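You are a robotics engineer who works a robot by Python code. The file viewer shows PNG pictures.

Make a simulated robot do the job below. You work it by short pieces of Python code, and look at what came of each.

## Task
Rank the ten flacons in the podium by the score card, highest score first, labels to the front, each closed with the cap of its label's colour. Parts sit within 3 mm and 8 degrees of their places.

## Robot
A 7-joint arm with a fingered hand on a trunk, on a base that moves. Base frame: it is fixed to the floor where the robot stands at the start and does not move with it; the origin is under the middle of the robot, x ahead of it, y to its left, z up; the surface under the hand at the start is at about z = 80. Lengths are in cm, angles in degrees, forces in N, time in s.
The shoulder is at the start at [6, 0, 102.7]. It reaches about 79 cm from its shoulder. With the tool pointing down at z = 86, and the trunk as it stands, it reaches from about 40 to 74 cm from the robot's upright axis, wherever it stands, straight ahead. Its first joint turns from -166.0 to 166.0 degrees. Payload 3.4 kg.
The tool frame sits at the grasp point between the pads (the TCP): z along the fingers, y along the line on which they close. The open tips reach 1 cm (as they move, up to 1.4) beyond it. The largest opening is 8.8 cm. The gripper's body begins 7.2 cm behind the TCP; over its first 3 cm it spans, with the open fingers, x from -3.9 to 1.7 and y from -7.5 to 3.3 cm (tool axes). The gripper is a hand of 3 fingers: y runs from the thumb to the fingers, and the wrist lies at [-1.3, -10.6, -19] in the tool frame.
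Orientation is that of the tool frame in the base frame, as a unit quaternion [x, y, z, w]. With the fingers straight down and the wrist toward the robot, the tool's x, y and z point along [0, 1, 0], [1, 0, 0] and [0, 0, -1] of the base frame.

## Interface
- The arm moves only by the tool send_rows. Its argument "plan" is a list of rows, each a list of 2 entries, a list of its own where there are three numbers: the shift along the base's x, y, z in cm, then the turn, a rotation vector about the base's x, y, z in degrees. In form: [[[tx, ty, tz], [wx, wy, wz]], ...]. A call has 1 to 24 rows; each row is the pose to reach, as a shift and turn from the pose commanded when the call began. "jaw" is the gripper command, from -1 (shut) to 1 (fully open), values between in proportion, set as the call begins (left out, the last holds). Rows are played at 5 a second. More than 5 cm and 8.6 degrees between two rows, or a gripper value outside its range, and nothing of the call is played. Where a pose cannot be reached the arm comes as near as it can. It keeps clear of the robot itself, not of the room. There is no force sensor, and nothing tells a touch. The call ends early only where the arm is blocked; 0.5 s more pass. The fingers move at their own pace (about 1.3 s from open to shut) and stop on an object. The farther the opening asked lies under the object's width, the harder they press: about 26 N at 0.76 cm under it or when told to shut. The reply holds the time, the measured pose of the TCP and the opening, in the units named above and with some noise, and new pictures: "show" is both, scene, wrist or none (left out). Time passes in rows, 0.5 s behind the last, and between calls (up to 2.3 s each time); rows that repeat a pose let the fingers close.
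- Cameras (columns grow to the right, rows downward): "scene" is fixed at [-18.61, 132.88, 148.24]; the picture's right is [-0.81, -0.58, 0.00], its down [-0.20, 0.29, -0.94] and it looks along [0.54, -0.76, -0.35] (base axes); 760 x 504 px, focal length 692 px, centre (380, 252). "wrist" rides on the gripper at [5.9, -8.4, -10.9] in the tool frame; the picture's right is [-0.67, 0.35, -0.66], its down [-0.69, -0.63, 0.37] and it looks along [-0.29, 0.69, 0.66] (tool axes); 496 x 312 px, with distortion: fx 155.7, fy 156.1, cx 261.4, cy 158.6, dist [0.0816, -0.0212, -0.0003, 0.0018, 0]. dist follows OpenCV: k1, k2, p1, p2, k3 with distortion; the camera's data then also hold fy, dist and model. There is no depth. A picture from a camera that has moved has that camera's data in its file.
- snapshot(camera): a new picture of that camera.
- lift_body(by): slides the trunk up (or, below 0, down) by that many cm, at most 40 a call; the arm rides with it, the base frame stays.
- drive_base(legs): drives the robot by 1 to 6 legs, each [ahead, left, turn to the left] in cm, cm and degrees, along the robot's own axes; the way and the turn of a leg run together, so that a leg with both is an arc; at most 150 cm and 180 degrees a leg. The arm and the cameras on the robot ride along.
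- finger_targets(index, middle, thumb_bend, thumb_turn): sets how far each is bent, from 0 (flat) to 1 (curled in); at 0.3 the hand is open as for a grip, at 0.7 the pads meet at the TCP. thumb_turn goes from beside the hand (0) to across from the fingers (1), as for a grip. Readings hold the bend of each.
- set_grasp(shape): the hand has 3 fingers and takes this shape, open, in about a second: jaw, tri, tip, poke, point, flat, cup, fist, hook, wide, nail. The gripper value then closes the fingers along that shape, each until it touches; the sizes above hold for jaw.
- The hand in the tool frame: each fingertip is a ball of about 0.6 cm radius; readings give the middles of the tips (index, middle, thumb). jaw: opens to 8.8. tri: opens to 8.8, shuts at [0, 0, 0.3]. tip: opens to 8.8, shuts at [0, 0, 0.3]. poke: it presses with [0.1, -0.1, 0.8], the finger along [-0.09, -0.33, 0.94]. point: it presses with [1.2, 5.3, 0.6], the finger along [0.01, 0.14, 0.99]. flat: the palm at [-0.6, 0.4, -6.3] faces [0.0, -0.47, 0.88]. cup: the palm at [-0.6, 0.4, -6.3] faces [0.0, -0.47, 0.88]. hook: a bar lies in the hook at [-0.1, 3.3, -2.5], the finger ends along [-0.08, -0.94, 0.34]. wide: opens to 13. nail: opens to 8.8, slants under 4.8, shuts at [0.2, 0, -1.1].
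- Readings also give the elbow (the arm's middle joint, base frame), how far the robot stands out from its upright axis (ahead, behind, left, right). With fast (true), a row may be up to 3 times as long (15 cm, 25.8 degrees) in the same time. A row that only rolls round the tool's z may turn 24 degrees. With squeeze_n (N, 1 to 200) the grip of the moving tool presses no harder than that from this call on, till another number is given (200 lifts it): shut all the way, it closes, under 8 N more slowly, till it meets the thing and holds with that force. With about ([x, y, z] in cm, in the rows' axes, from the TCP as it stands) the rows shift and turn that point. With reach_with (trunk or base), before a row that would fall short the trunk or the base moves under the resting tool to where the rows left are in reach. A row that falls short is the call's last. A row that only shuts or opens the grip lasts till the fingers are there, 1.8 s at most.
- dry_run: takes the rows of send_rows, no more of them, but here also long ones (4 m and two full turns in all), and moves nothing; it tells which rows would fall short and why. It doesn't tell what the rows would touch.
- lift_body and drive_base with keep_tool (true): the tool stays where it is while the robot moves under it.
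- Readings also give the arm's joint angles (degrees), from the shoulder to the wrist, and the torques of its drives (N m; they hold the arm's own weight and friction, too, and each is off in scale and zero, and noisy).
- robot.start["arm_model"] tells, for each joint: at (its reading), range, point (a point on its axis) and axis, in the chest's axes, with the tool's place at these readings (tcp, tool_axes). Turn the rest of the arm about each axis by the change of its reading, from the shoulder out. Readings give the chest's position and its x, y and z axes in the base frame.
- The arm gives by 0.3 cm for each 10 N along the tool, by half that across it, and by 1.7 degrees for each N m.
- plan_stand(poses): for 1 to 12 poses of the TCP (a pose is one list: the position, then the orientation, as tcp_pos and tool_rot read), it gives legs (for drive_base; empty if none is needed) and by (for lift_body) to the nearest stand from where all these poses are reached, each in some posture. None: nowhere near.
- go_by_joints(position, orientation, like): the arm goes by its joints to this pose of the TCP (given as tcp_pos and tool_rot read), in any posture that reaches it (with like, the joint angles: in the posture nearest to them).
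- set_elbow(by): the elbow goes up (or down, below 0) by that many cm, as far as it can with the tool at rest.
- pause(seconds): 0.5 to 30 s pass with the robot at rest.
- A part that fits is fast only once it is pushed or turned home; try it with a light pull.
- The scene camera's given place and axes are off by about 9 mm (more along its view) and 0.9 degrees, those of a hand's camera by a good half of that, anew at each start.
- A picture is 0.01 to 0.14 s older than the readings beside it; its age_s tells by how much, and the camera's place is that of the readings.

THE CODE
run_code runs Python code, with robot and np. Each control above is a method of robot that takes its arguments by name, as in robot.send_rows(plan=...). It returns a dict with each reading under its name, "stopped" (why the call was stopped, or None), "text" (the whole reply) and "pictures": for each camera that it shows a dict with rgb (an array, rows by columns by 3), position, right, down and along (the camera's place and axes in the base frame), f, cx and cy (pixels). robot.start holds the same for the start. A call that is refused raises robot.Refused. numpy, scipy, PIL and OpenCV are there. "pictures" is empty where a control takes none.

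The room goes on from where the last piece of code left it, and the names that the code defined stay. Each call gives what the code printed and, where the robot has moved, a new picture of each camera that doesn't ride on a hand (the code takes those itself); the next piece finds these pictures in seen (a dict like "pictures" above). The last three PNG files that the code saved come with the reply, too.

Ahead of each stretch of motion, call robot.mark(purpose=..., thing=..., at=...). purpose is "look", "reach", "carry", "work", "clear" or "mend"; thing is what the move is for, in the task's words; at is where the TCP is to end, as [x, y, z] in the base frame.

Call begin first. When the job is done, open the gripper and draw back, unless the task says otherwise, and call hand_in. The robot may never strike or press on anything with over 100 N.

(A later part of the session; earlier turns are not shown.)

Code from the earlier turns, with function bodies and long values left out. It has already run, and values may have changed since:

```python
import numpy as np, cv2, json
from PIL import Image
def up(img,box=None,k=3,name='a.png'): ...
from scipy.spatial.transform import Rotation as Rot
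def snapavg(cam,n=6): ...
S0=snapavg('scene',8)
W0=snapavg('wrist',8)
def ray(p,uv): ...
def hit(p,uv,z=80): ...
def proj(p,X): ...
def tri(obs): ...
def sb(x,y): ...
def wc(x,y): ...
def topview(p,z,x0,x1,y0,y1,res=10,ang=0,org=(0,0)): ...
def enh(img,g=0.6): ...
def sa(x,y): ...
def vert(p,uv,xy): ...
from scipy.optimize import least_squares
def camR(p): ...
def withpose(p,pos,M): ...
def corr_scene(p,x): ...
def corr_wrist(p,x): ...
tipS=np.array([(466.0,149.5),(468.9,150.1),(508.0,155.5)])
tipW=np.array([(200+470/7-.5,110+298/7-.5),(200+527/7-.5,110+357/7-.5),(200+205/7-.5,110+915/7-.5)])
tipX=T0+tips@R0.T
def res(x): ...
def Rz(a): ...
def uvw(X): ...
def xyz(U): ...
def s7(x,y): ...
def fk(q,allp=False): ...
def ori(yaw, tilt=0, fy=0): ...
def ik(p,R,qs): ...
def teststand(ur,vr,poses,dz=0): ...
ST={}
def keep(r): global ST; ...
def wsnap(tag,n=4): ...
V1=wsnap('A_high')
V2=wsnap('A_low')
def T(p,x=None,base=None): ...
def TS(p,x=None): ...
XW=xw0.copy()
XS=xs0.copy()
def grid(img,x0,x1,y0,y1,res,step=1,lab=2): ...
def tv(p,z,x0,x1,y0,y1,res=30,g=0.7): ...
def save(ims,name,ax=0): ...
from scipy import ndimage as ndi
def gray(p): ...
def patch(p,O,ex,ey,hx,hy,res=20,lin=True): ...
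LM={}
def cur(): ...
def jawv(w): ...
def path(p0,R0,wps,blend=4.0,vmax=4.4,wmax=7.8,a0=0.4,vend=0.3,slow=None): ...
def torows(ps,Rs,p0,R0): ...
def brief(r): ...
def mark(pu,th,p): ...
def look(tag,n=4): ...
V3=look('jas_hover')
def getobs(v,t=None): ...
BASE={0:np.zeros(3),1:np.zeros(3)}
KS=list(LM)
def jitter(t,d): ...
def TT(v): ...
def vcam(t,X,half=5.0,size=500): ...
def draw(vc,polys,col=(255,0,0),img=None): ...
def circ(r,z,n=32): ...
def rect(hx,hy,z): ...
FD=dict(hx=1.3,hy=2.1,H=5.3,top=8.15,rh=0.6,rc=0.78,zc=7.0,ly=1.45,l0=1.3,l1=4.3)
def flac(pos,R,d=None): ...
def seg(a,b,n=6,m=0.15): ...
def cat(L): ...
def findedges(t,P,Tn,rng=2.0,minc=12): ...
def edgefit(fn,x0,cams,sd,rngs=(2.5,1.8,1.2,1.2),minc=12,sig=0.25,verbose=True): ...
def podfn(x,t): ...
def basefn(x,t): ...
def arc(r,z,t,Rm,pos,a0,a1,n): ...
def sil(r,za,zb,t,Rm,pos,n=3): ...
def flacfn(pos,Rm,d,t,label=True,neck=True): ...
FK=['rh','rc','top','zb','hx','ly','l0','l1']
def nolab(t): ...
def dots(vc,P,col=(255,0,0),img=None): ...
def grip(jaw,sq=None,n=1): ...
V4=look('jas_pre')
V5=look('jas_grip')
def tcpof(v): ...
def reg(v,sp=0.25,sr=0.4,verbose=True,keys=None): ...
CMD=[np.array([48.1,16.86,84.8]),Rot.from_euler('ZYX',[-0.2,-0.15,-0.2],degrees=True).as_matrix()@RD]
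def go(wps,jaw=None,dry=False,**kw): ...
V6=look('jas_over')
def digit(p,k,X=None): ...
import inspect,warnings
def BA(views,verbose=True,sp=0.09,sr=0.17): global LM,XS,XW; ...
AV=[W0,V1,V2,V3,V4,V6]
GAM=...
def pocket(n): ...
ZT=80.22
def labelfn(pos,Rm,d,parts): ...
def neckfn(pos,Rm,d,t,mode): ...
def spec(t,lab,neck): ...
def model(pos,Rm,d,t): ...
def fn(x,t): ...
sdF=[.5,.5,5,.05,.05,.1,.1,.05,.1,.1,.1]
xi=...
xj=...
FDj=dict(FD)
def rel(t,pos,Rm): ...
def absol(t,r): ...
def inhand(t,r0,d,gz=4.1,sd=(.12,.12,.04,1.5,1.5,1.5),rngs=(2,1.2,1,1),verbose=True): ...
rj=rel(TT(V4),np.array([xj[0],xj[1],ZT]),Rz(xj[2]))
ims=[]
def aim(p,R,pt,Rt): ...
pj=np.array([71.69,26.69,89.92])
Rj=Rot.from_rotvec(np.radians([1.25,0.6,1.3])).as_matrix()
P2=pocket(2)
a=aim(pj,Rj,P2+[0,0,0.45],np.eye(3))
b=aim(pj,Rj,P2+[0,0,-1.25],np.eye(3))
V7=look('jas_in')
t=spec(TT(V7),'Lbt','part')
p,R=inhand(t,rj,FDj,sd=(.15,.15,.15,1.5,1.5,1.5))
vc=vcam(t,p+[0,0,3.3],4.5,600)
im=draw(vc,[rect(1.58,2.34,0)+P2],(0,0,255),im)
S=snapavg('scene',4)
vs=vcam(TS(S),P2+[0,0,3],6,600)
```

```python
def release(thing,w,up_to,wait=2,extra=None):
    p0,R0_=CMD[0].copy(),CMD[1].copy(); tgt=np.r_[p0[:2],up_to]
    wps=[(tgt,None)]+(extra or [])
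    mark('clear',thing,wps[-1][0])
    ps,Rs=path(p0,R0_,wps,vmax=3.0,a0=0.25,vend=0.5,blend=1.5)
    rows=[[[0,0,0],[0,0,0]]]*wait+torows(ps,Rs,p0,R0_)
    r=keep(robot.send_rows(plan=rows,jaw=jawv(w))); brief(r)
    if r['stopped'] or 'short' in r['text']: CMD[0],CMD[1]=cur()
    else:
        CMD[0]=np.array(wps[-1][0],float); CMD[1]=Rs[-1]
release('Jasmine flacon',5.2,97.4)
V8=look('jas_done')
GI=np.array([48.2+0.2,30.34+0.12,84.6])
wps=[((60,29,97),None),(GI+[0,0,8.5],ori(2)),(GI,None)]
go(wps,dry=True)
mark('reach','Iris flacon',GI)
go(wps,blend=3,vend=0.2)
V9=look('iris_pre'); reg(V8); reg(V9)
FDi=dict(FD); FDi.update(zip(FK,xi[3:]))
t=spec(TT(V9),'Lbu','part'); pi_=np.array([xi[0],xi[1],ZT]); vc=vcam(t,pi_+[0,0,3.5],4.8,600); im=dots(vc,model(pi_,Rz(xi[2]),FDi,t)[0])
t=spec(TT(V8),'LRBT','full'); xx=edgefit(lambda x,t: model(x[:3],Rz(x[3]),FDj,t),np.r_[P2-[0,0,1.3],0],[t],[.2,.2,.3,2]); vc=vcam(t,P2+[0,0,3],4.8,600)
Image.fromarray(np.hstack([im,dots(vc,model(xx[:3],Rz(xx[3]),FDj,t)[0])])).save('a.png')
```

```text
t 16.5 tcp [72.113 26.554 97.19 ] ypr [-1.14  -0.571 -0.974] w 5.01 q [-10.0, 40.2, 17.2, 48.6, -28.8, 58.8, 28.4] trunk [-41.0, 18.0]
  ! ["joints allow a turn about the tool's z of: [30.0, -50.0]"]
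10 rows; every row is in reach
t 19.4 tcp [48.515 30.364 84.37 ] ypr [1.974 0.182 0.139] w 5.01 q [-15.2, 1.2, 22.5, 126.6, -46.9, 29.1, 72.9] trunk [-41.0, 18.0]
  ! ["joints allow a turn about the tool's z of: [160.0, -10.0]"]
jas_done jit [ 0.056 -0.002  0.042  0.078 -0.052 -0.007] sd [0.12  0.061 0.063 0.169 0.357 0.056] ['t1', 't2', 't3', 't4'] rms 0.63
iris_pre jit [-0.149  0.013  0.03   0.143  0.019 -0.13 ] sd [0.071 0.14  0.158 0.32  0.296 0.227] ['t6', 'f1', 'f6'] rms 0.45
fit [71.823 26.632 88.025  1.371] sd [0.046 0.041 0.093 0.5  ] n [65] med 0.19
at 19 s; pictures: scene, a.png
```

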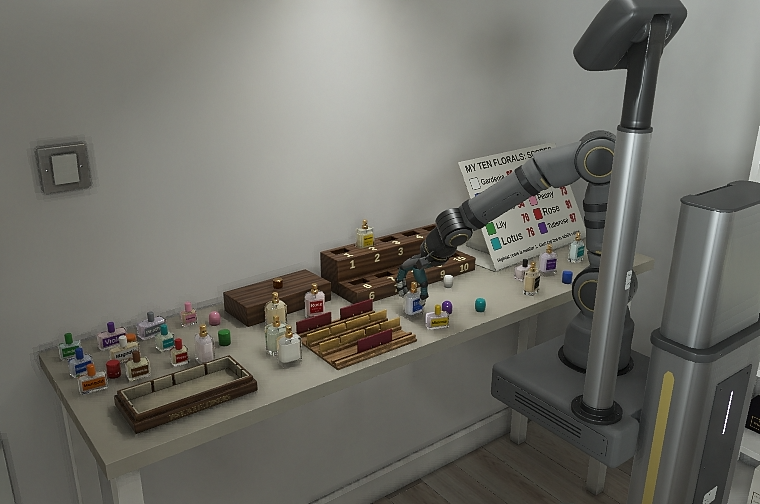

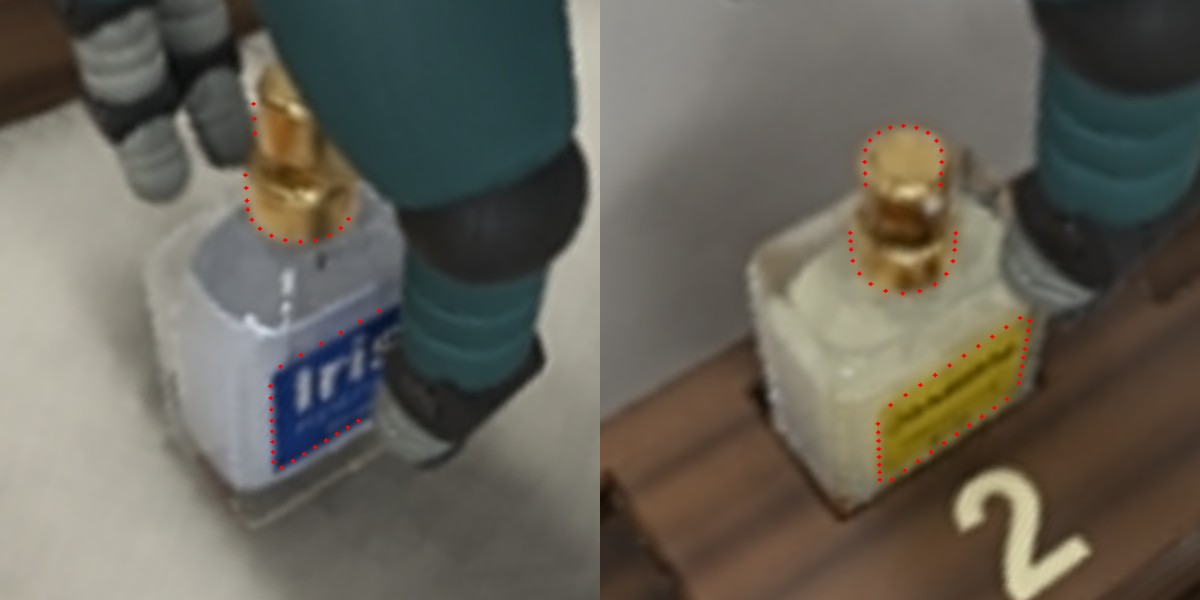

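```python
CMD[0][2]-=0.15
ri=rel(TT(V9),pi_,Rz(xi[2]))
t=spec(TT(V9),'Lbu','part'); p,R=inhand(t,ri,FDi); print('self',p-pi_,np.degrees(Rot.from_matrix(R).as_rotvec()))
grip(-1,12)
P4=pocket(4); h=aim(pi_,Rz(xi[2]),P4+[0,0,0.8],np.eye(3))
wps=[(CMD[0]+[0,0,7],None),(h[0]+[-9,6,2.2],h[1]),(h[0]+[0,0,2.0],None),h]
go(wps,dry=True)
mark('carry','Iris flacon',h[0]-[0,0,2.05])
go(wps)
V10=look('iris_over'); reg(V10); print(ST['fingertips'])
t=spec(TT(V10),'Lbt','part'); p,R=inhand(t,ri,FDi); print(p-P4,np.degrees(Rot.from_matrix(R).as_rotvec()))
def showheld(t,p,R,d,P,name='a.png',extra=None):
    vc=vcam(t,p+[0,0,3.0],4.8,600); im=dots(vc,model(p,R,d,t)[0]); im=draw(vc,[rect(1.58,2.34,0)+P],(0,0,255),im)
    Image.fromarray(im if extra is None else np.hstack([im,extra])).save(name)
showheld(t,p,R,FDi,P4)
```

```text
fit [-0.055 -0.002  0.003  0.029 -0.14  -0.287] sd [0.024 0.022 0.038 0.588 0.266 0.71 ] n [36] med 0.06
self [-0.045 -0.     0.003] [ 0.026 -0.14   1.882]
t 21.7 tcp [48.591 30.388 84.37 ] ypr [1.974 0.182 0.139] w 2.18 q [-15.2, 1.3, 22.5, 126.5, -47.0, 29.1, 72.9] trunk [-41.0, 18.0]
  ! ["joints allow a turn about the tool's z of: [160.0, -10.0]"]
  tips [[0.5, 1.43, 0.29], [-1.08, 1.55, 0.26], [-0.02, -1.97, 0.25]] bend [0.63, 0.62, 0.58, 1.0]
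11 rows; every row is in reach
t 25.0 tcp [72.058 12.13  94.16 ] ypr [-0.319 -0.16   0.025] w 2.15 q [3.6, 31.5, 7.3, 66.7, -6.7, 45.0, 4.8] trunk [-41.0, 18.0]
  ! ["joints allow a turn about the tool's z of: [60.0, -50.0]"]
iris_over jit [ 0.066  0.001 -0.066  0.091 -0.027 -0.025] sd [0.105 0.091 0.068 0.283 0.366 0.102] ['t3', 't4', 't5'] rms 1.15
[[0.5, 1.43, 0.29], [-1.08, 1.55, 0.26], [-0.02, -1.97, 0.25]]
fit [0.028 0.002 0.025 0.434 0.986 0.1  ] sd [0.041 0.033 0.064 0.516 0.387 0.777] n [33] med 0.09
[-0.093  0.178  0.83 ] [0.057 0.862 0.215]
at 25 s; pictures: scene, a.png
```

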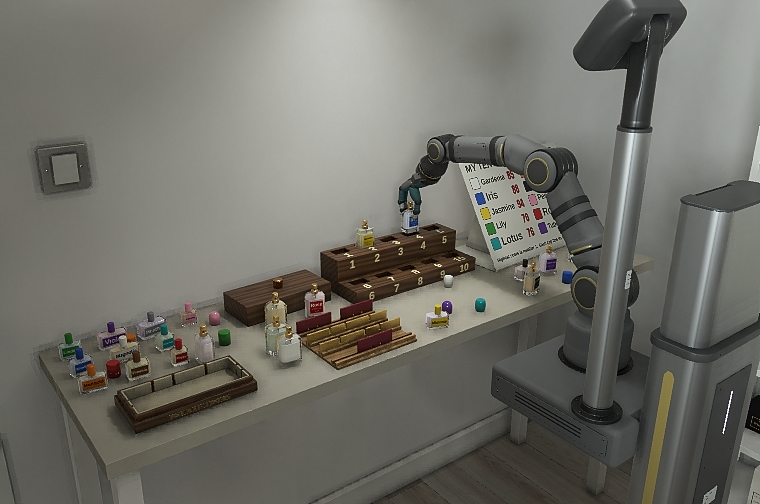

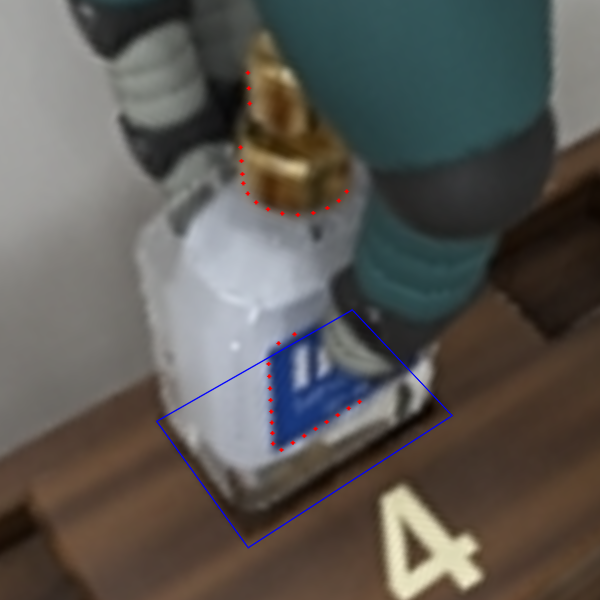

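```python
def insert(p,R,P,depth=1.3,Rt=np.eye(3)):
    a=aim(p,R,P+[0,0,0.45],Rt); b=aim(p,R,P+[0,0,-depth],Rt)
    return go([a,b],vmax=0.7,wmax=3,blend=0.2,a0=0.6,vend=0.6)
insert(p+[0.02,0,0],R,P4)
V11=look('iris_in'); reg(V11); print(ST['fingertips'])
t=spec(TT(V11),'Lbt','part'); p,R=inhand(t,ri,FDi,sd=(.15,.15,.15,1.5,1.5,1.5)); print(p-P4,np.degrees(Rot.from_matrix(R).as_rotvec()))
showheld(t,p,R,FDi,P4)
FD.update(rh=0.56,rc=0.76,top=7.85,zb=5.69,hx=1.385,ly=1.5,l0=1.54,l1=4.32)
ts=spec(TS(S0),'LRBT','full'); ims=[]; OB={}
for k,x0 in {'jas':(48.05,16.68,1),'iris':(48.2,30.34,2),'tube':(46.0,-12.9,0),'orchid':(40.6,-.4,25),'lotus':(48.2,-27.2,15),'rose':(60.4,48,-15)}.items():
    pk={'tube':sa(346,132),'orchid':sa(266,217),'lotus':sa(490,66),'rose':sb(507,447)}.get(k)
    if pk: x0=(*hit(ts,pk,ZT+7.7)[:2],x0[2])
    x=edgefit(lambda x,t: model(np.r_[x[:2],ZT],Rz(x[2]),FD,t),x0,[ts],[1,1,15],rngs=(3,2.5,2,1.5,1.2)); OB[k]=x
    vc=vcam(ts,(x[0],x[1],84.2),5,260); ims.append(dots(vc,model(np.r_[x[:2],ZT],Rz(x[2]),FD,ts)[0]))
Image.fromarray(np.hstack(ims)).save('b.png')
```

```text
t 26.4 tcp [72.385 11.824 92.82 ] ypr [-0.161 -1.281  0.199] w 2.29 q [4.1, 31.4, 7.2, 69.8, -6.6, 40.8, 4.6] trunk [-41.0, 18.0]
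  ! ["joints allow a turn about the tool's z of: [70.0, -60.0]"]
iris_in jit [-0.083 -0.078  0.033  0.022  0.052 -0.066] sd [0.099 0.089 0.068 0.29  0.375 0.112] ['t3', 't4', 't5'] rms 1.67
[[0.56, 1.6, 0.44], [-0.92, 1.62, 0.26], [0.04, -1.78, 0.18]]
fit [ 0.067 -0.032  0.058 -3.384 -1.33  -2.406] sd [0.08  0.053 0.126 0.622 0.508 1.064] n [27] med 0.09
[ 0.397 -0.346 -0.456] [-3.618 -2.612 -2.245]
fit [48.072 16.762  1.121] sd [0.041 0.047 1.13 ] n [66] med 0.24
fit [48.113 30.437  3.728] sd [0.025 0.032 0.809] n [66] med 0.12
fit [ 46.433 -12.969 -14.31 ] sd [0.031 0.045 0.965] n [66] med 0.14
fit [40.656 -0.159 19.01 ] sd [0.032 0.054 0.981] n [65] med 0.19
fit [ 47.917 -26.312   3.083] sd [0.028 0.046 0.97 ] n [66] med 0.1
fit [ 60.624  48.484 -16.753] sd [0.032 0.025 0.937] n [66] med 0.12
at 26 s; pictures: scene, a.png, b.png
```

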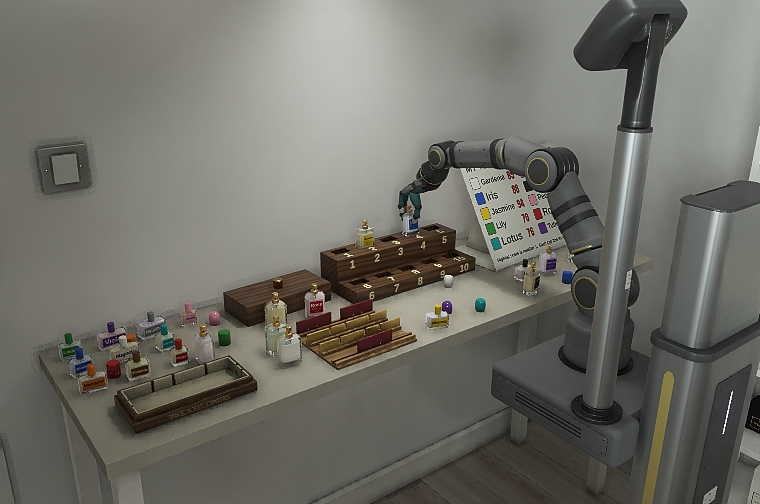

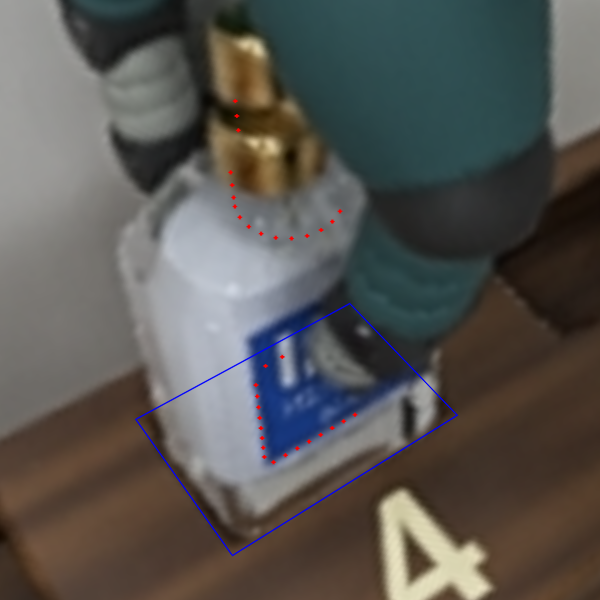

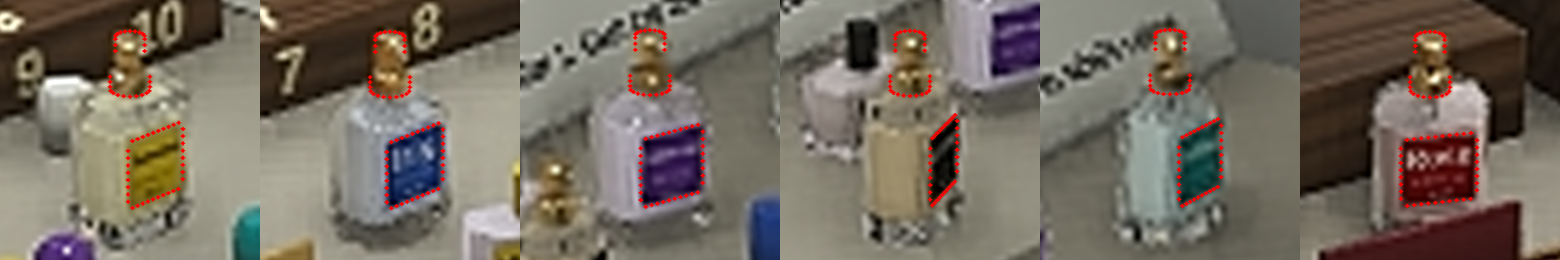

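```python
S=snapavg('scene',6); ts=spec(TS(S),'LRB','')
t=spec(TT(V11),'Lbt','part')
def pose6(x): return x[:3],Rot.from_rotvec(np.radians(x[3:6])).as_matrix()
x0=np.r_[P4+[0.1,-0.1,-0.1],-5,1,0]
x=edgefit(lambda x,t: model(*pose6(x),FDi,t),x0,[t,ts],[.4,.4,.5,5,5,4],rngs=(3.5,3,2,1.2,1))
p,R=pose6(x); print(p-P4); print((rect(1.33,2.1,0)@R.T+p-P4)[:4])
vs=vcam(ts,P4+[0,0,3],5.5,700); ims=dots(vs,model(p,R,FDi,spec(ts,'LRB','full'))[0]); ims=draw(vs,[rect(1.58,2.34,0)+P4],(0,0,255),ims)
vc=vcam(t,p+[0,0,3.0],4.8,700); im=dots(vc,model(p,R,FDi,t)[0]); im=draw(vc,[rect(1.58,2.34,0)+P4],(0,0,255),im);im=draw(vc,[rect(1.33,2.1,0)@R.T+p],(0,255,0),im)
Image.fromarray(np.hstack([im,ims])).save('a.png')
save([tv(TT(V10),P4[2],66,76,0,24,60),tv(TT(V11),P4[2],66,76,0,24,60)],'b.png')
print(ST['joint torques'],TT(V10)['position'],TT(V11)['position'],CMD[0])
```

```text
fit [71.77  11.926 88.986  0.454  7.961  0.98 ] sd [0.025 0.046 0.037 0.496 0.502 0.697] n [33, 26] med 0.09
[-0.156  0.026 -0.179]
[[ 1.126  2.149 -0.345]
 [ 1.196 -2.05  -0.383]
 [-1.438 -2.097 -0.014]
 [-1.508  2.102  0.024]]
[0.73, -2.4, -0.77, 0.69, -0.25, 1.83, -0.12] [ 63.676  17.858 105.404] [ 63.653  17.598 103.922] [72.136 11.841 92.069]
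at 26 s; pictures: a.png, b.png
```

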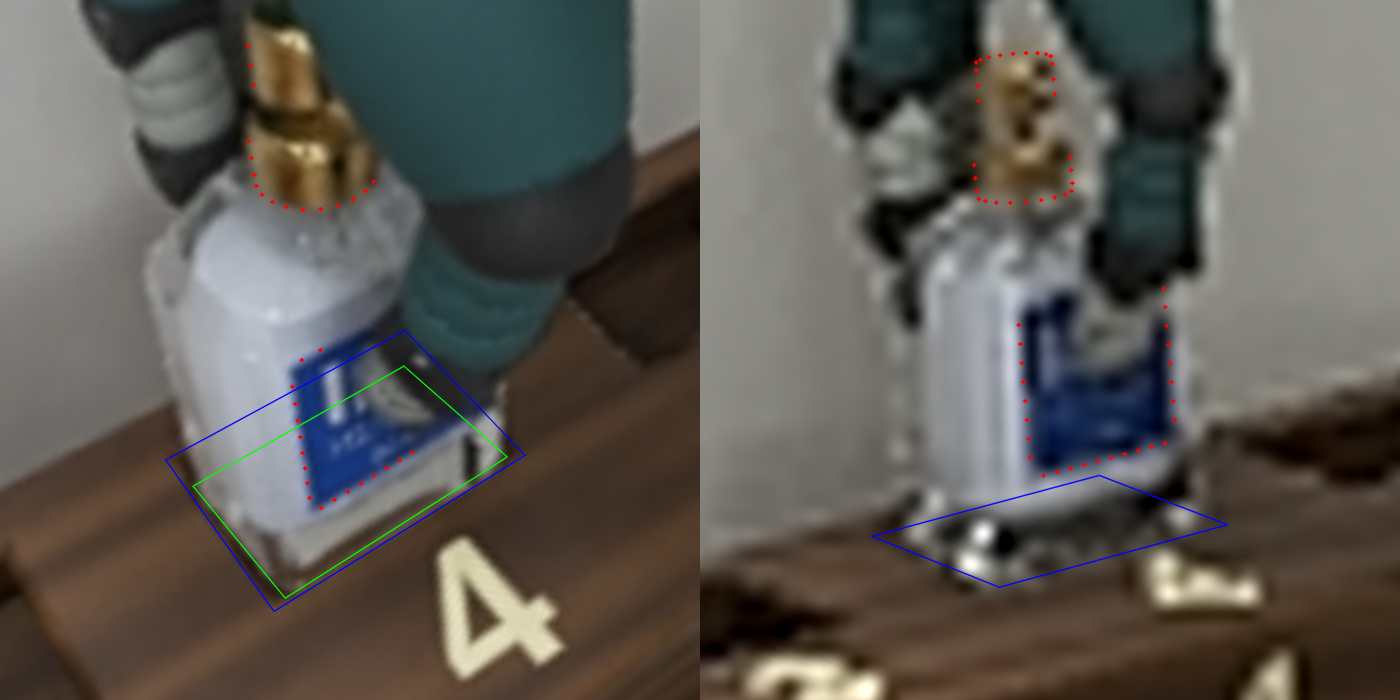

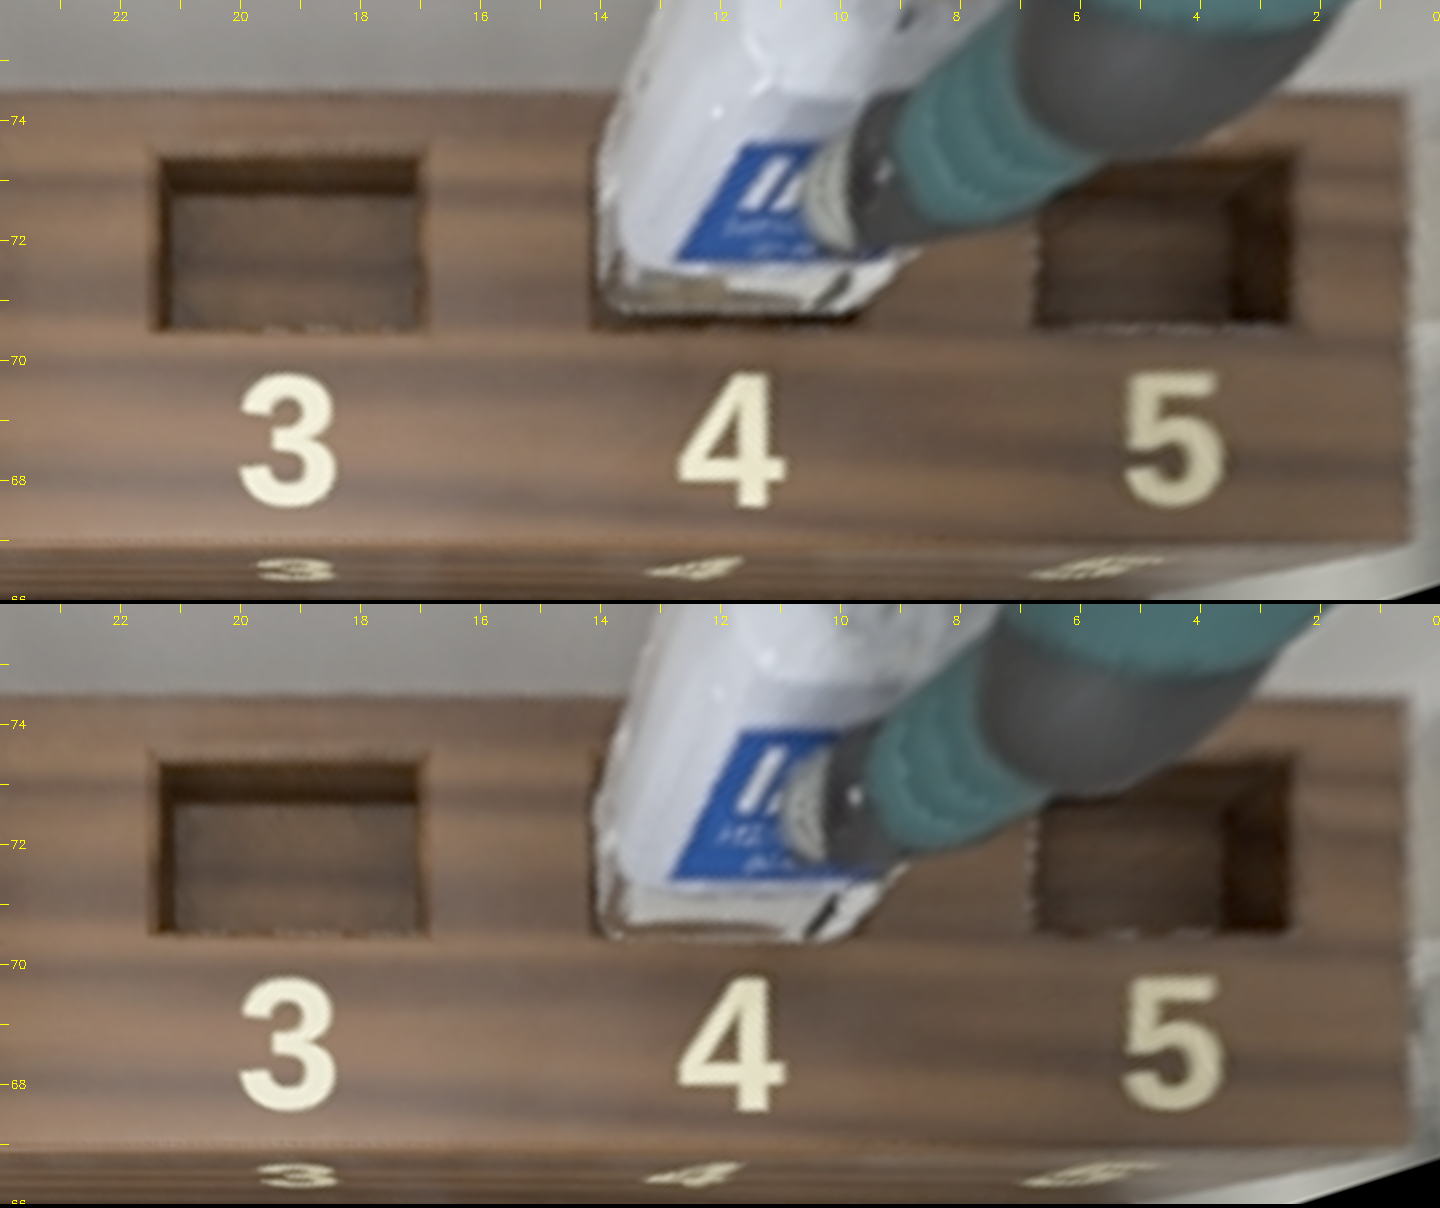

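```python
mark('mend','Iris flacon',CMD[0]+[0,0,0.2])
go([(CMD[0]+[0.1,0,1.05],None)],vmax=0.8,a0=0.7,vend=0.7)
V12=look('iris_up'); reg(V12); print(ST['fingertips'],ST['joint torques'])
def both(v,d,x0,P,Lw='Lbt',Nw='part',Ls='LRB',Ns='',sd=(.4,.4,.5,5,5,4),rngs=(3.5,3,2,1.2,1),show=True,n=5):
    S=snapavg('scene',n); ts=spec(TS(S),Ls,Ns); t=spec(TT(v),Lw,Nw)
    x=edgefit(lambda x,t: model(*pose6(x),d,t),x0,[t,ts],sd,rngs=rngs)
    p,R=pose6(x); print('off',p-P,'corners',(rect(1.35,2.1,0)@R.T+p-P)[:4].round(2).tolist())
    if show:
        vs=vcam(ts,P+[0,0,3],5.5,560); ims=dots(vs,model(p,R,d,spec(ts,'LRB','full'))[0]); ims=draw(vs,[rect(1.58,2.34,0)+P],(0,0,255),ims)
        vc=vcam(t,p+[0,0,3.0],4.8,560); im=dots(vc,model(p,R,d,t)[0]); im=draw(vc,[rect(1.58,2.34,0)+P],(0,0,255),im)
        Image.fromarray(np.hstack([im,ims])).save('a.png')
    return p,R,x
p,R,x=both(V12,FDi,np.r_[P4+[-0.2,0,0.2],0.4,6,1],P4)
print(TT(V12)['position'])
```

```text
t 27.2 tcp [72.239 11.82  92.99 ] ypr [-0.319 -0.893  0.058] w 2.19 q [4.0, 31.5, 7.2, 68.9, -6.6, 42.1, 4.6] trunk [-41.0, 18.0]
  ! ["joints allow a turn about the tool's z of: [60.0, -50.0]"]
iris_up jit [ 0.012  0.061 -0.113  0.197  0.021 -0.076] sd [0.099 0.094 0.069 0.304 0.367 0.111] ['t3', 't4', 't5'] rms 1.77
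[[0.54, 1.52, 0.26], [-0.95, 1.65, 0.24], [0.01, -1.9, 0.16]] [0.58, -10.43, -0.21, -5.38, -0.09, -0.22, -0.01]
fit [71.769 11.951 89.037  0.957  5.81   1.655] sd [0.024 0.055 0.036 0.556 0.394 0.84 ] n [33, 26] med 0.1
off [-0.157  0.051 -0.129] corners [[1.13, 2.19, -0.23], [1.24, -2.01, -0.3], [-1.44, -2.09, -0.03], [-1.56, 2.11, 0.05]]
[ 63.71   17.568 104.226]
at 27 s; pictures: scene, a.png
```

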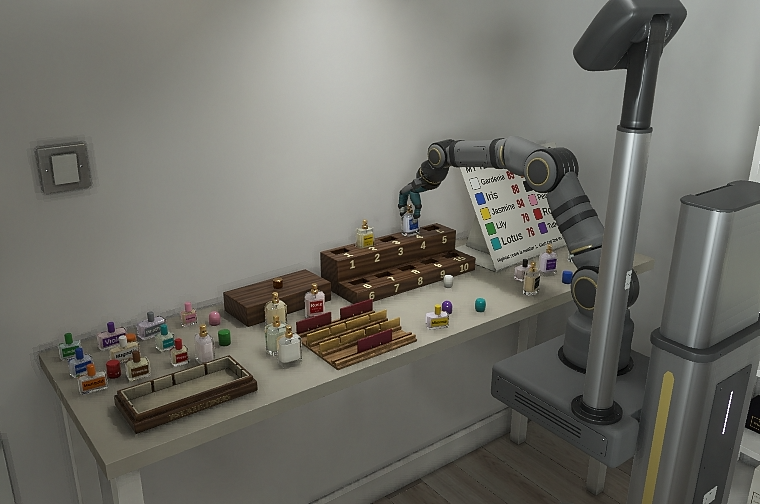

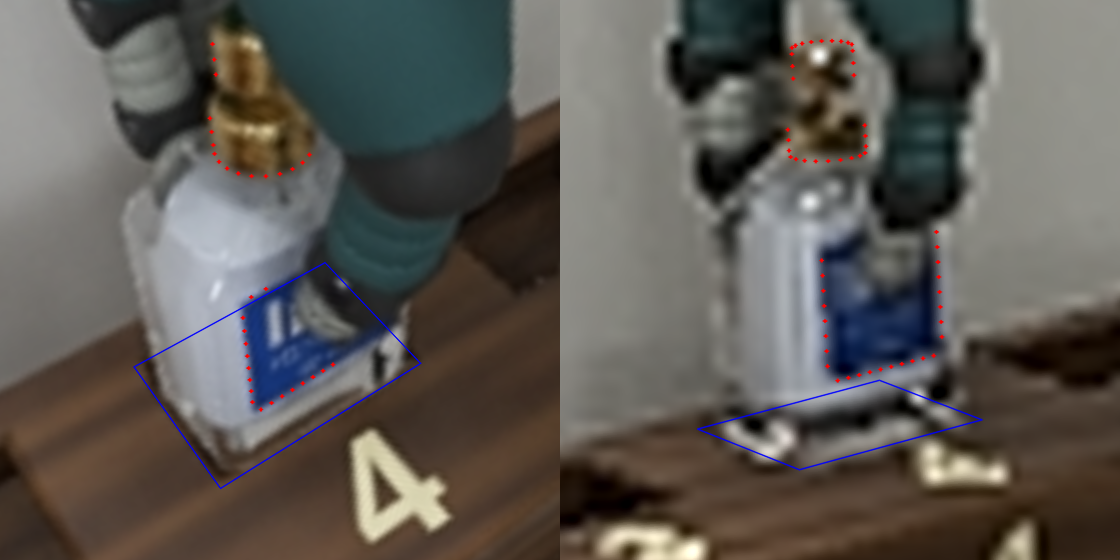

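```python
def Rv(*a): return Rot.from_rotvec(np.radians(a)).as_matrix()
wps=[aim(p,R,P4+[0.09,0,-0.03],Rv(0.2,5,0.3)),aim(p,R,P4+[0.05,0,-0.6],Rv(0,2.5,0.2))]
go(wps,vmax=0.3,wmax=2,blend=0.05,a0=0.8,vend=0.8)
V13=look('iris_in2'); reg(V13); print(ST['fingertips'],ST['joint torques'])
p,R,x=both(V13,FDi,np.r_[P4+[0.0,0,-0.5],0.2,3,0.5],P4)
```

```text
t 28.4 tcp [72.29  11.857 92.81 ] ypr [-1.775 -3.881 -1.068] w 2.12 q [2.0, 29.0, 5.0, 74.4, -9.2, 36.1, 8.5] trunk [-41.0, 18.0]
  ! ["joints allow a turn about the tool's z of: [70.0, -60.0]"]
iris_in2 jit [-0.037  0.034  0.099  0.152  0.009  0.017] sd [0.095 0.095 0.079 0.319 0.37  0.133] ['t3', 't4', 't5'] rms 1.71
[[0.55, 1.35, 0.25], [-0.88, 1.49, 0.32], [0.01, -1.9, 0.16]] [0.72, -11.25, 0.1, -6.13, 0.04, -0.54, 0.05]
fit [72.036 11.904 88.633 -0.128  0.84   1.009] sd [0.027 0.045 0.039 0.435 0.359 0.62 ] n [33, 26] med 0.09
off [ 0.11   0.004 -0.533] corners [[1.42, 2.13, -0.56], [1.5, -2.07, -0.55], [-1.2, -2.12, -0.51], [-1.28, 2.08, -0.52]]
at 28 s; pictures: scene, a.png
```

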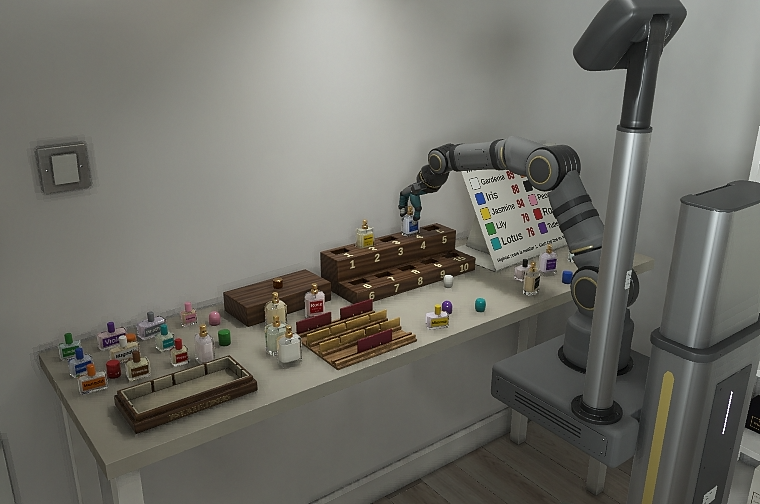

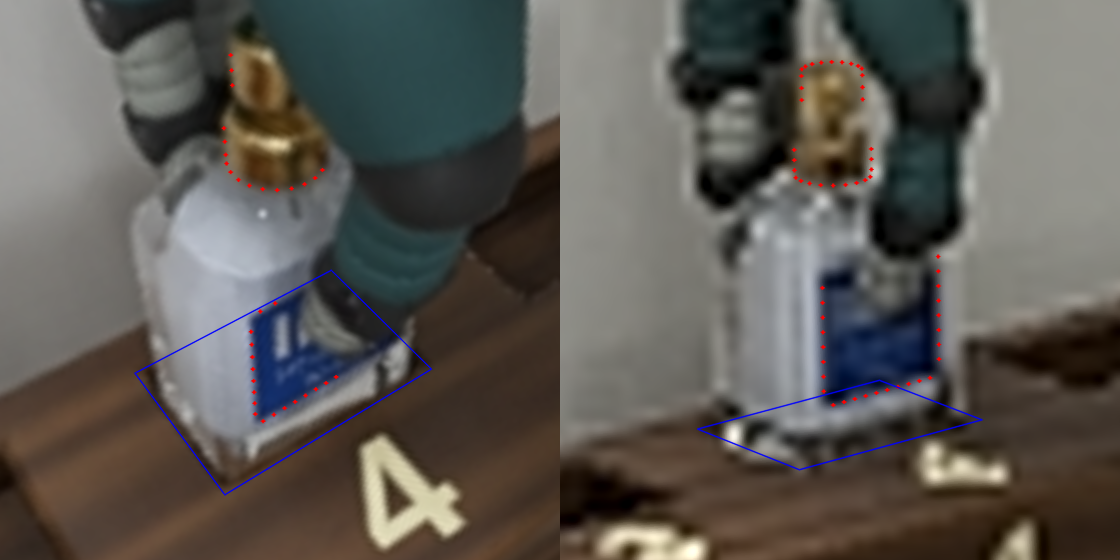

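```python
mark('carry','Iris flacon',CMD[0]-[0,0,0.75])
go([aim(p,R,P4+[0.05,0,-1.27],Rv(0,0.3,0.5))],vmax=0.6,a0=0.7,vend=0.7)
V14=look('iris_in3'); reg(V14); print(ST['fingertips'],ST['joint torques'])
p,R,x=both(V14,FDi,np.r_[P4+[0.05,0,-1.2],0,0.3,0.5],P4,rngs=(2,1.2,1),show=False)
if p[2]-P4[2]<-1.0:
    release('Iris flacon',5.2,97.5)
    V15=look('iris_done'); reg(V15)
    p,R,x=both(V15,FDi,np.r_[P4+[0.0,0,-1.2],0,0,0.5],P4,Lw='LRBT',Nw='full',Ls='LRBT',rngs=(2,1.2,1))
    o=OB['tube']; GT=np.r_[o[:2],84.55]+Rz(o[2])@[0.2,0.12,0]
    wps=[((54,4,96.5),None),(GT+[0,0,6.5],ori(o[2]))]
    go(wps,dry=True); mark('reach','Tuberose flacon',GT); go(wps,blend=6)
    V16=look('tube_hover'); reg(V16); up(V16['rgb'],None,2.5,'b.png')
```

```text
t 29.2 tcp [72.175 11.789 92.07 ] ypr [-2.187 -4.684 -0.915] w 2.14 q [1.6, 28.5, 4.4, 76.6, -9.6, 33.6, 9.6] trunk [-41.0, 18.0]
  ! ["joints allow a turn about the tool's z of: [70.0, -70.0]"]
iris_in3 jit [-0.08   0.035  0.056  0.204  0.041 -0.061] sd [0.093 0.094 0.079 0.323 0.377 0.142] ['t3', 't4', 't5'] rms 2.45
[[0.55, 1.35, 0.25], [-0.96, 1.48, 0.27], [0.04, -2.02, 0.18]] [1.03, -10.24, -0.04, -5.93, -0.01, -0.34, 0.02]
fit [72.063 11.746 87.998 -1.201 -0.632 -1.263] sd [0.027 0.056 0.044 0.495 0.354 0.803] n [34, 26] med 0.09
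off [ 0.137 -0.154 -1.167] corners [[1.53, 1.92, -1.2], [1.44, -2.28, -1.11], [-1.26, -2.22, -1.14], [-1.17, 1.97, -1.23]]
t 32.2 tcp [72.179 12.011 97.52 ] ypr [-2.354 -4.496 -0.777] w 5.16 q [1.6, 27.6, 5.1, 68.0, -8.6, 43.2, 8.2] trunk [-41.0, 18.0]
  ! ["joints allow a turn about the tool's z of: [60.0, -60.0]"]
iris_done jit [-0.032  0.047  0.028  0.051  0.024  0.02 ] sd [0.117 0.099 0.072 0.274 0.353 0.099] ['t3', 't4', 't5'] rms 0.86
fit [71.849 11.967 87.722  1.85   2.57  -0.54 ] sd [0.021 0.036 0.037 0.339 0.288 0.425] n [65, 36] med 0.14
off [-0.077  0.067 -1.444] corners [[1.29, 2.15, -1.44], [1.25, -2.04, -1.57], [-1.45, -2.02, -1.45], [-1.4, 2.18, -1.32]]
11 rows; every row is in reach
t 35.2 tcp [ 46.677 -12.859  90.91 ] ypr [-14.346  -0.011   0.256] w 5.16 q [21.4, -4.8, -21.5, 119.4, 27.4, 35.0, -47.2] trunk [-41.0, 18.0]
  ! ["joints allow a turn about the tool's z of: [10.0, -130.0]"]
tube_hover jit [ 0.088  0.05  -0.095 -0.534 -0.156  0.566] sd [0.205 0.222 0.193 0.436 0.342 0.445] ['t10', 'f10'] rms 0.9
at 35 s; pictures: scene, a.png, b.png
```

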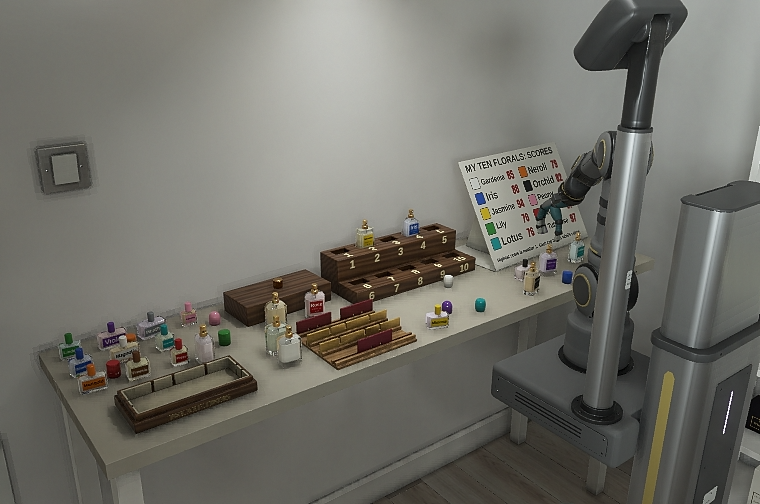

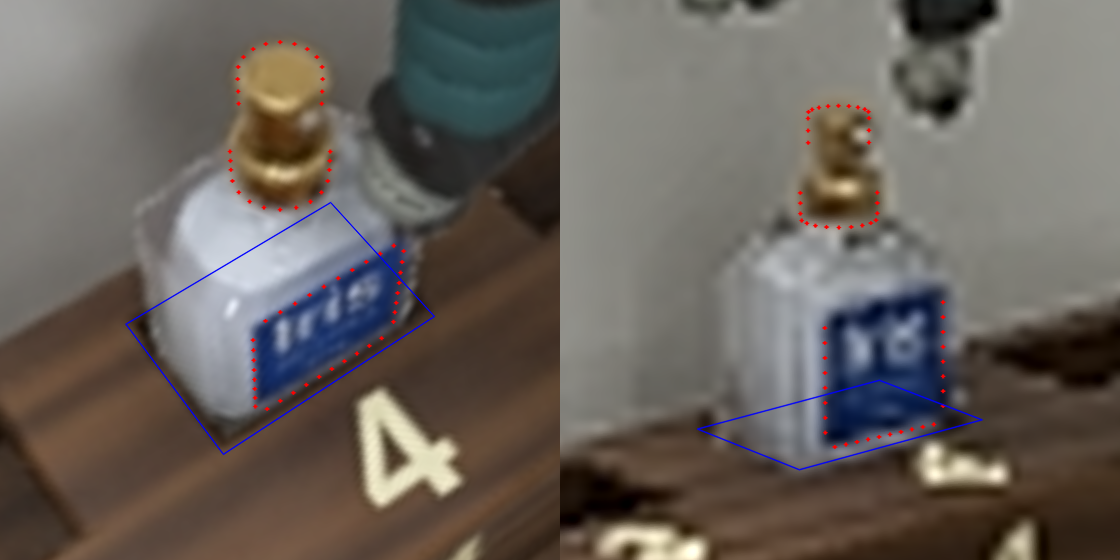

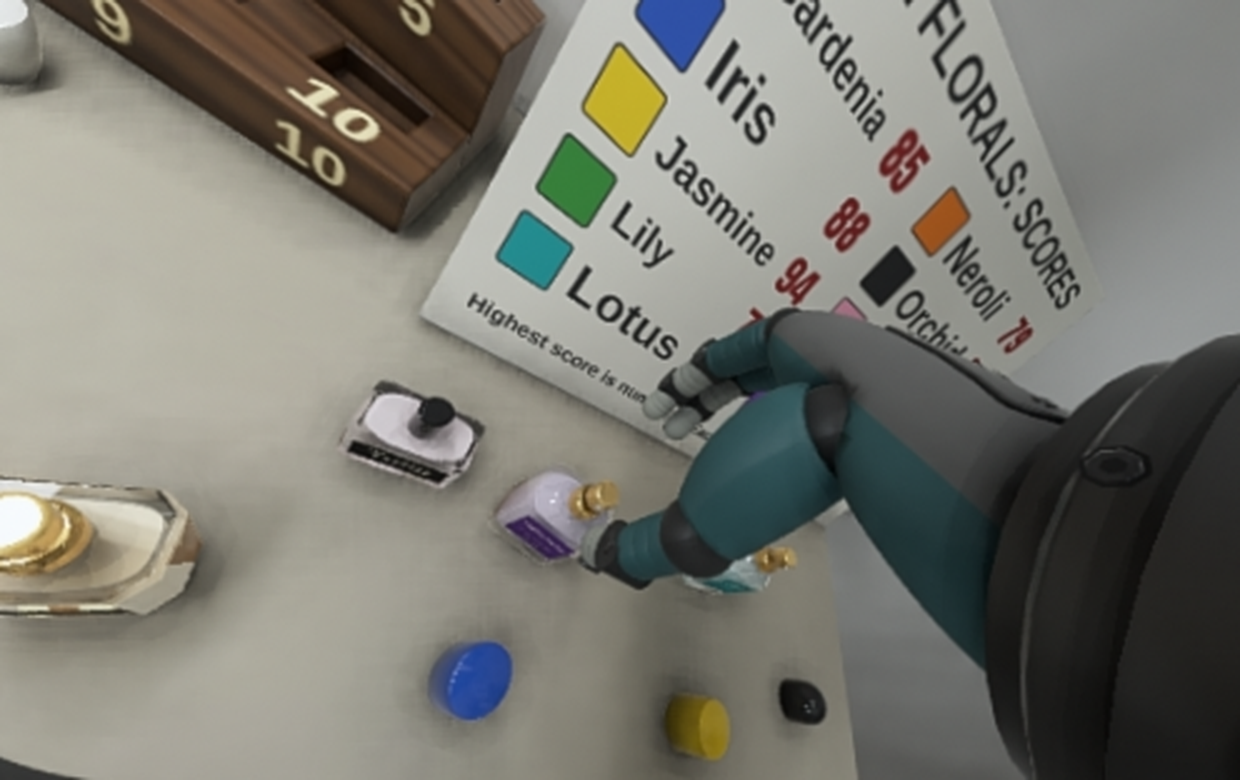

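```python
def labelfn(pos,Rm,d,parts):
    L=[]; N=[]
    def pt(y,z): return [-d['hx'],y*d['ly'],z]
    for p in parts:
        s,n={'L':(seg(pt(1,d['l0']),pt(1,d['l1']),8,0.12),(0,1,0)),'R':(seg(pt(-1,d['l0']),pt(-1,d['l1']),8,0.12),(0,-1,0)),
             'B':(seg(pt(1,d['l0']),pt(-1,d['l0']),10,0.08),(0,0,-1)),'T':(seg(pt(1,d['l1']),pt(-1,d['l1']),10,0.08),(0,0,1)),
             'b':(seg(pt(0.9,d['l0']),pt(-0.15,d['l0']),8,0.0),(0,0,-1)),'t':(seg(pt(0.88,d['l1']),pt(0.7,d['l1']),2,0.0),(0,0,1)),
             'u':(seg(pt(0.88,d['l1']),pt(-0.3,d['l1']),6,0.0),(0,0,1))}[p]
        L.append(s); N.append(np.tile(n,(len(s[0]),1)))
    P,Tn=cat(L); return P@Rm.T+pos,Tn@Rm.T,np.vstack(N)@Rm.T
def model(pos,Rm,d,t):
    Ps=[];Ts=[];Ns=[];Cs=[]
    if t['L']:
        P,Tn,N=labelfn(pos,Rm,d,t['L']); Ps.append(P);Ts.append(Tn);Ns.append(N);Cs.append(np.tile(d['ch'],(len(P),1)))
    if t['N']:
        P,Tn=neckfn(pos,Rm,d,t,t['N']); Q=(P-pos)@Rm; Q[:,2]=0
        view=P-t['position']; N=np.cross(Tn,view); 
        cen=pos+Rm@[0,0,(d['zb']+d['top'])/2]; vert_=np.abs(Tn@Rm[:,2])>0.9
        ref=np.where(vert_[:,None],Q@Rm.T,P-cen); 
        N*=np.sign((N*ref).sum(1))[:,None]; N/=np.linalg.norm(N,axis=1)[:,None]
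        Ps.append(P);Ts.append(Tn);Ns.append(N);Cs.append(np.tile([-0.8,-0.2,1.0],(len(P),1)))
    return np.vstack(Ps),np.vstack(Ts),np.vstack(Ns),np.vstack(Cs)
_fe=findedges
def findedges(t,P,Tn,*a):
    if len(a)==2: return _fe(t,P,Tn,*a)
    N,Cw,rng,minc=a
    uv=np.atleast_2d(proj(t,P)); d=np.atleast_2d(proj(t,P+0.02*Tn))-uv; d/=np.linalg.norm(d,axis=1)[:,None]+1e-12
    n=np.stack([-d[:,1],d[:,0]],1); n*=np.sign(((np.atleast_2d(proj(t,P+0.02*N))-uv)*n).sum(1)+1e-12)[:,None]
    s=np.arange(-rng-1.5,rng+1.51,0.25); img=t['rgb'].astype(np.float32); prof=0
    for o in (-0.6,0,0.6):
        q=(uv[:,None]+s[None,:,None]*n[:,None]+o*d[:,None]).astype(np.float32)
        prof=prof+cv2.remap(img,q[...,0],q[...,1],cv2.INTER_CUBIC)/3
    g=ndi.gaussian_filter1d((prof*Cw[:,None]).sum(2),1.2,axis=1,order=1,mode='nearest')*4
    w=np.exp(-0.5*(s/(rng*1.2))**2)*(np.abs(s)<=rng)
    pk=np.zeros_like(g,bool); pk[:,1:-1]=(g[:,1:-1]>=g[:,:-2])&(g[:,1:-1]>g[:,2:])
    sc=g*w*pk; k=np.arange(len(uv))
    strong=(sc>0.6*sc.max(1,keepdims=True))&(sc>0); i=np.clip(len(s)-1-np.argmax(strong[:,::-1],1),1,len(s)-2)
    a_,b,c=g[k,i-1],g[k,i],g[k,i+1]; off=s[i]+0.25*np.clip(0.5*(a_-c)/(a_-2*b+c-1e-9),-1,1)
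    H,W=img.shape[:2]
    ok=(sc[k,i]>0)&(b>minc)&(uv[:,0]>3)&(uv[:,1]>3)&(uv[:,0]<W-4)&(uv[:,1]<H-4)
    dd=P-t['position']; ok&=(dd@t['along'])/np.linalg.norm(dd,axis=1)>0.4
    return uv+off[:,None]*n,n,ok
CH={'jas':(0,0,1.),'iris':(1.,0,0),'tube':(0,1.,0),'orchid':(.5,.5,0),'lotus':(1.,0,0),'rose':(0,1.,0),'neroli':(0,0,1.),'lily':(.6,0,.4),'peony':(0,1.,0),'gard':(0,0,1.)}
def fd(k): d=dict(FD); d['ch']=CH[k]; return d
def fnk(k):
    def fn(x,t):
        d=fd(k); d.update(zip(FK,x[3:11])); return model(np.array([x[0],x[1],x[11] if len(x)>11 else ZT]),Rz(x[2]),d,t)
    return fn
x0=[FD[k] for k in FK]
xi=edgefit(fnk('iris'),[48.2,30.34,2]+x0,[spec(TT(V3),'LRBT','full'),spec(TT(W0),'LRBT','full'),spec(TT(V4),'LRBT','full'),spec(TT(V9),'Lbu','part')],sdF,rngs=(1.5,1.2,1),minc=8)
xj=edgefit(fnk('jas'),[48.05,16.68,1]+x0,[spec(TT(V3),'LRBT','full'),spec(TT(W0),'LRBT','full'),spec(TT(V2),'','full'),spec(TT(V4),'Lbu','part')],sdF,rngs=(1.5,1.2,1),minc=8)
FD.update(zip(FK,(xi[3:]+xj[3:])/2)); print(FD)
for k,v,P in (('jas',V8,P2),('iris',V15,P4)):
    x=edgefit(lambda x,t: model(x[:3],Rz(x[3]),fd(k),t),np.r_[P-[0,0,1.2],0],[spec(TT(v),'LRBT','full')],[.2,.2,.3,2],minc=8); print(k,x[:3]-P)
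V16['jit']=np.zeros(6); t=spec(TT(V16),'LRBT','full')
xt=edgefit(lambda x,t: model(np.r_[x[:2],ZT],Rz(x[2]),fd('tube'),t),OB['tube'],[t],[1,1,10],minc=8); print(tcpof(V16)[0],CMD[0])
vc=vcam(t,(xt[0],xt[1],84.3),4.8,560); im=dots(vc,model(np.r_[xt[:2],ZT],Rz(xt[2]),fd('tube'),t)[0])
save([im,tv(t,85,36,45,-5,4,62,1)],'a.png',1)
```

```text
fit [48.192 30.326  2.245  0.59   0.755  7.801  5.685  1.394  1.492  1.542  4.328] sd [0.008 0.007 0.173 0.006 0.005 0.013 0.013 0.007 0.005 0.016 0.015] n [66, 66, 61, 38] med 0.15
fit [48.047 16.702  1.448  0.597  0.769  7.79   5.739  1.332  1.477  1.495  4.261] sd [0.009 0.007 0.347 0.011 0.007 0.034 0.024 0.018 0.012 0.041 0.033] n [60, 57, 19, 36] med 0.11
{'hx': np.float64(1.3632220202066478), 'hy': 2.1, 'H': 5.3, 'top': np.float64(7.79544996414214), 'rh': np.float64(0.593744844384025), 'rc': np.float64(0.7619558739860339), 'zc': 7.0, 'ly': np.float64(1.484861795961734), 'l0': np.float64(1.5188866309344151), 'l1': np.float64(4.294607252946898), 'zb': np.float64(5.712117428920793)}
fit [71.961 26.504 87.745  0.12 ] sd [0.035 0.029 0.068 0.392] n [64] med 0.15
jas [ 0.019 -0.096 -1.421]
fit [72.049 11.779 87.774 -1.398] sd [0.027 0.024 0.052 0.333] n [63] med 0.13
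iris [ 0.123 -0.121 -1.392]
fit [ 46.358 -13.027 -14.083] sd [0.013 0.021 0.544] n [37] med 0.21
[ 46.711 -12.742  91.086] [ 46.656 -12.902  91.05 ]
at 35 s; pictures: a.png
```

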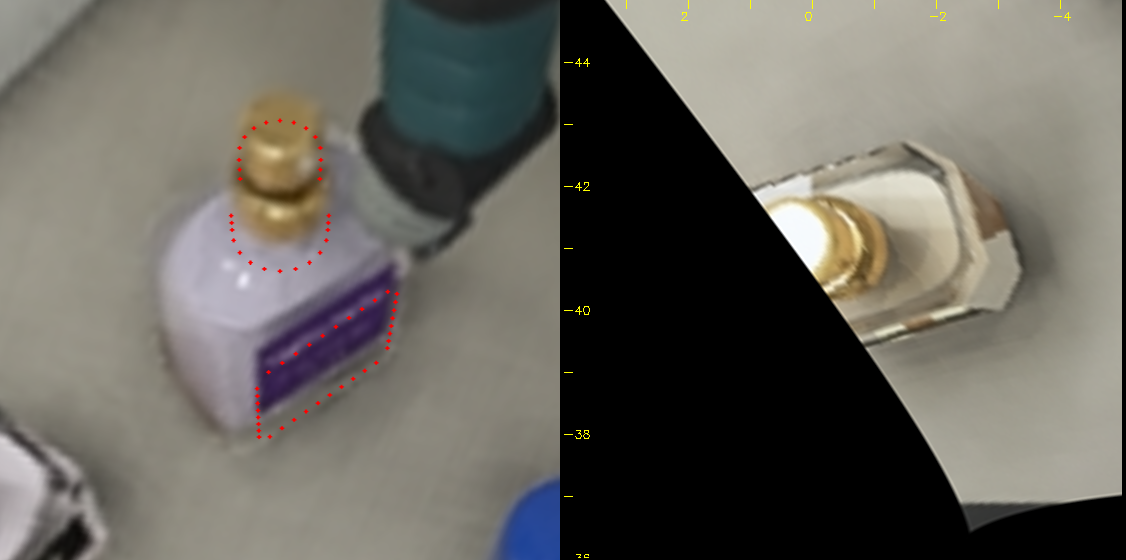

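```python
def score(t,P,Tn,N,Cw):
    uv=proj(t,P); d=proj(t,P+0.02*Tn)-uv; d/=np.linalg.norm(d,axis=1)[:,None]+1e-12
    n=np.stack([-d[:,1],d[:,0]],1); n*=np.sign(((proj(t,P+0.02*N)-uv)*n).sum(1)+1e-12)[:,None]
    q=np.stack([uv-n,uv+n],1).astype(np.float32); c=cv2.remap(t['rgb'],q[...,0],q[...,1],cv2.INTER_LINEAR).astype(float)
    g=((c[:,1]-c[:,0])*Cw).sum(1); return np.clip(g,-10,40).mean()
def coarse(fn,x0,cams,idx=(0,1),span=1.0,step=0.1):
    best=(-1e9,None)
    for a in np.arange(-span,span+1e-6,step):
        for b in np.arange(-span,span+1e-6,step):
            x=np.array(x0,float); x[idx[0]]+=a; x[idx[1]]+=b
            s=sum(score(t,*fn(x,t)) for t in cams)
            if s>best[0]: best=(s,x)
    print('coarse',best[1],round(best[0],1)); return best[1]
def standfit(k,x0,cams,span=1.0,d=None):
    d=fd(k) if d is None else d
    fn=lambda x,t: model(np.r_[x[:2],ZT],Rz(x[2]),d,t)
    return edgefit(fn,coarse(fn,x0,cams,span=span),cams,[1,1,10],minc=6,rngs=(1.8,1.3,1,1))
xt=standfit('tube',OB['tube'],[t])
vc=vcam(t,(xt[0],xt[1],84.3),4.8,500); im=dots(vc,model(np.r_[xt[:2],ZT],Rz(xt[2]),fd('tube'),t)[0])
Image.fromarray(im).save('a.png')
```

```text
coarse [ 46.733 -13.469 -14.31 ] 35.5
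fit [ 46.676 -13.44  -15.236] sd [0.008 0.012 0.367] n [66] med 0.15
at 35 s; pictures: a.png
```

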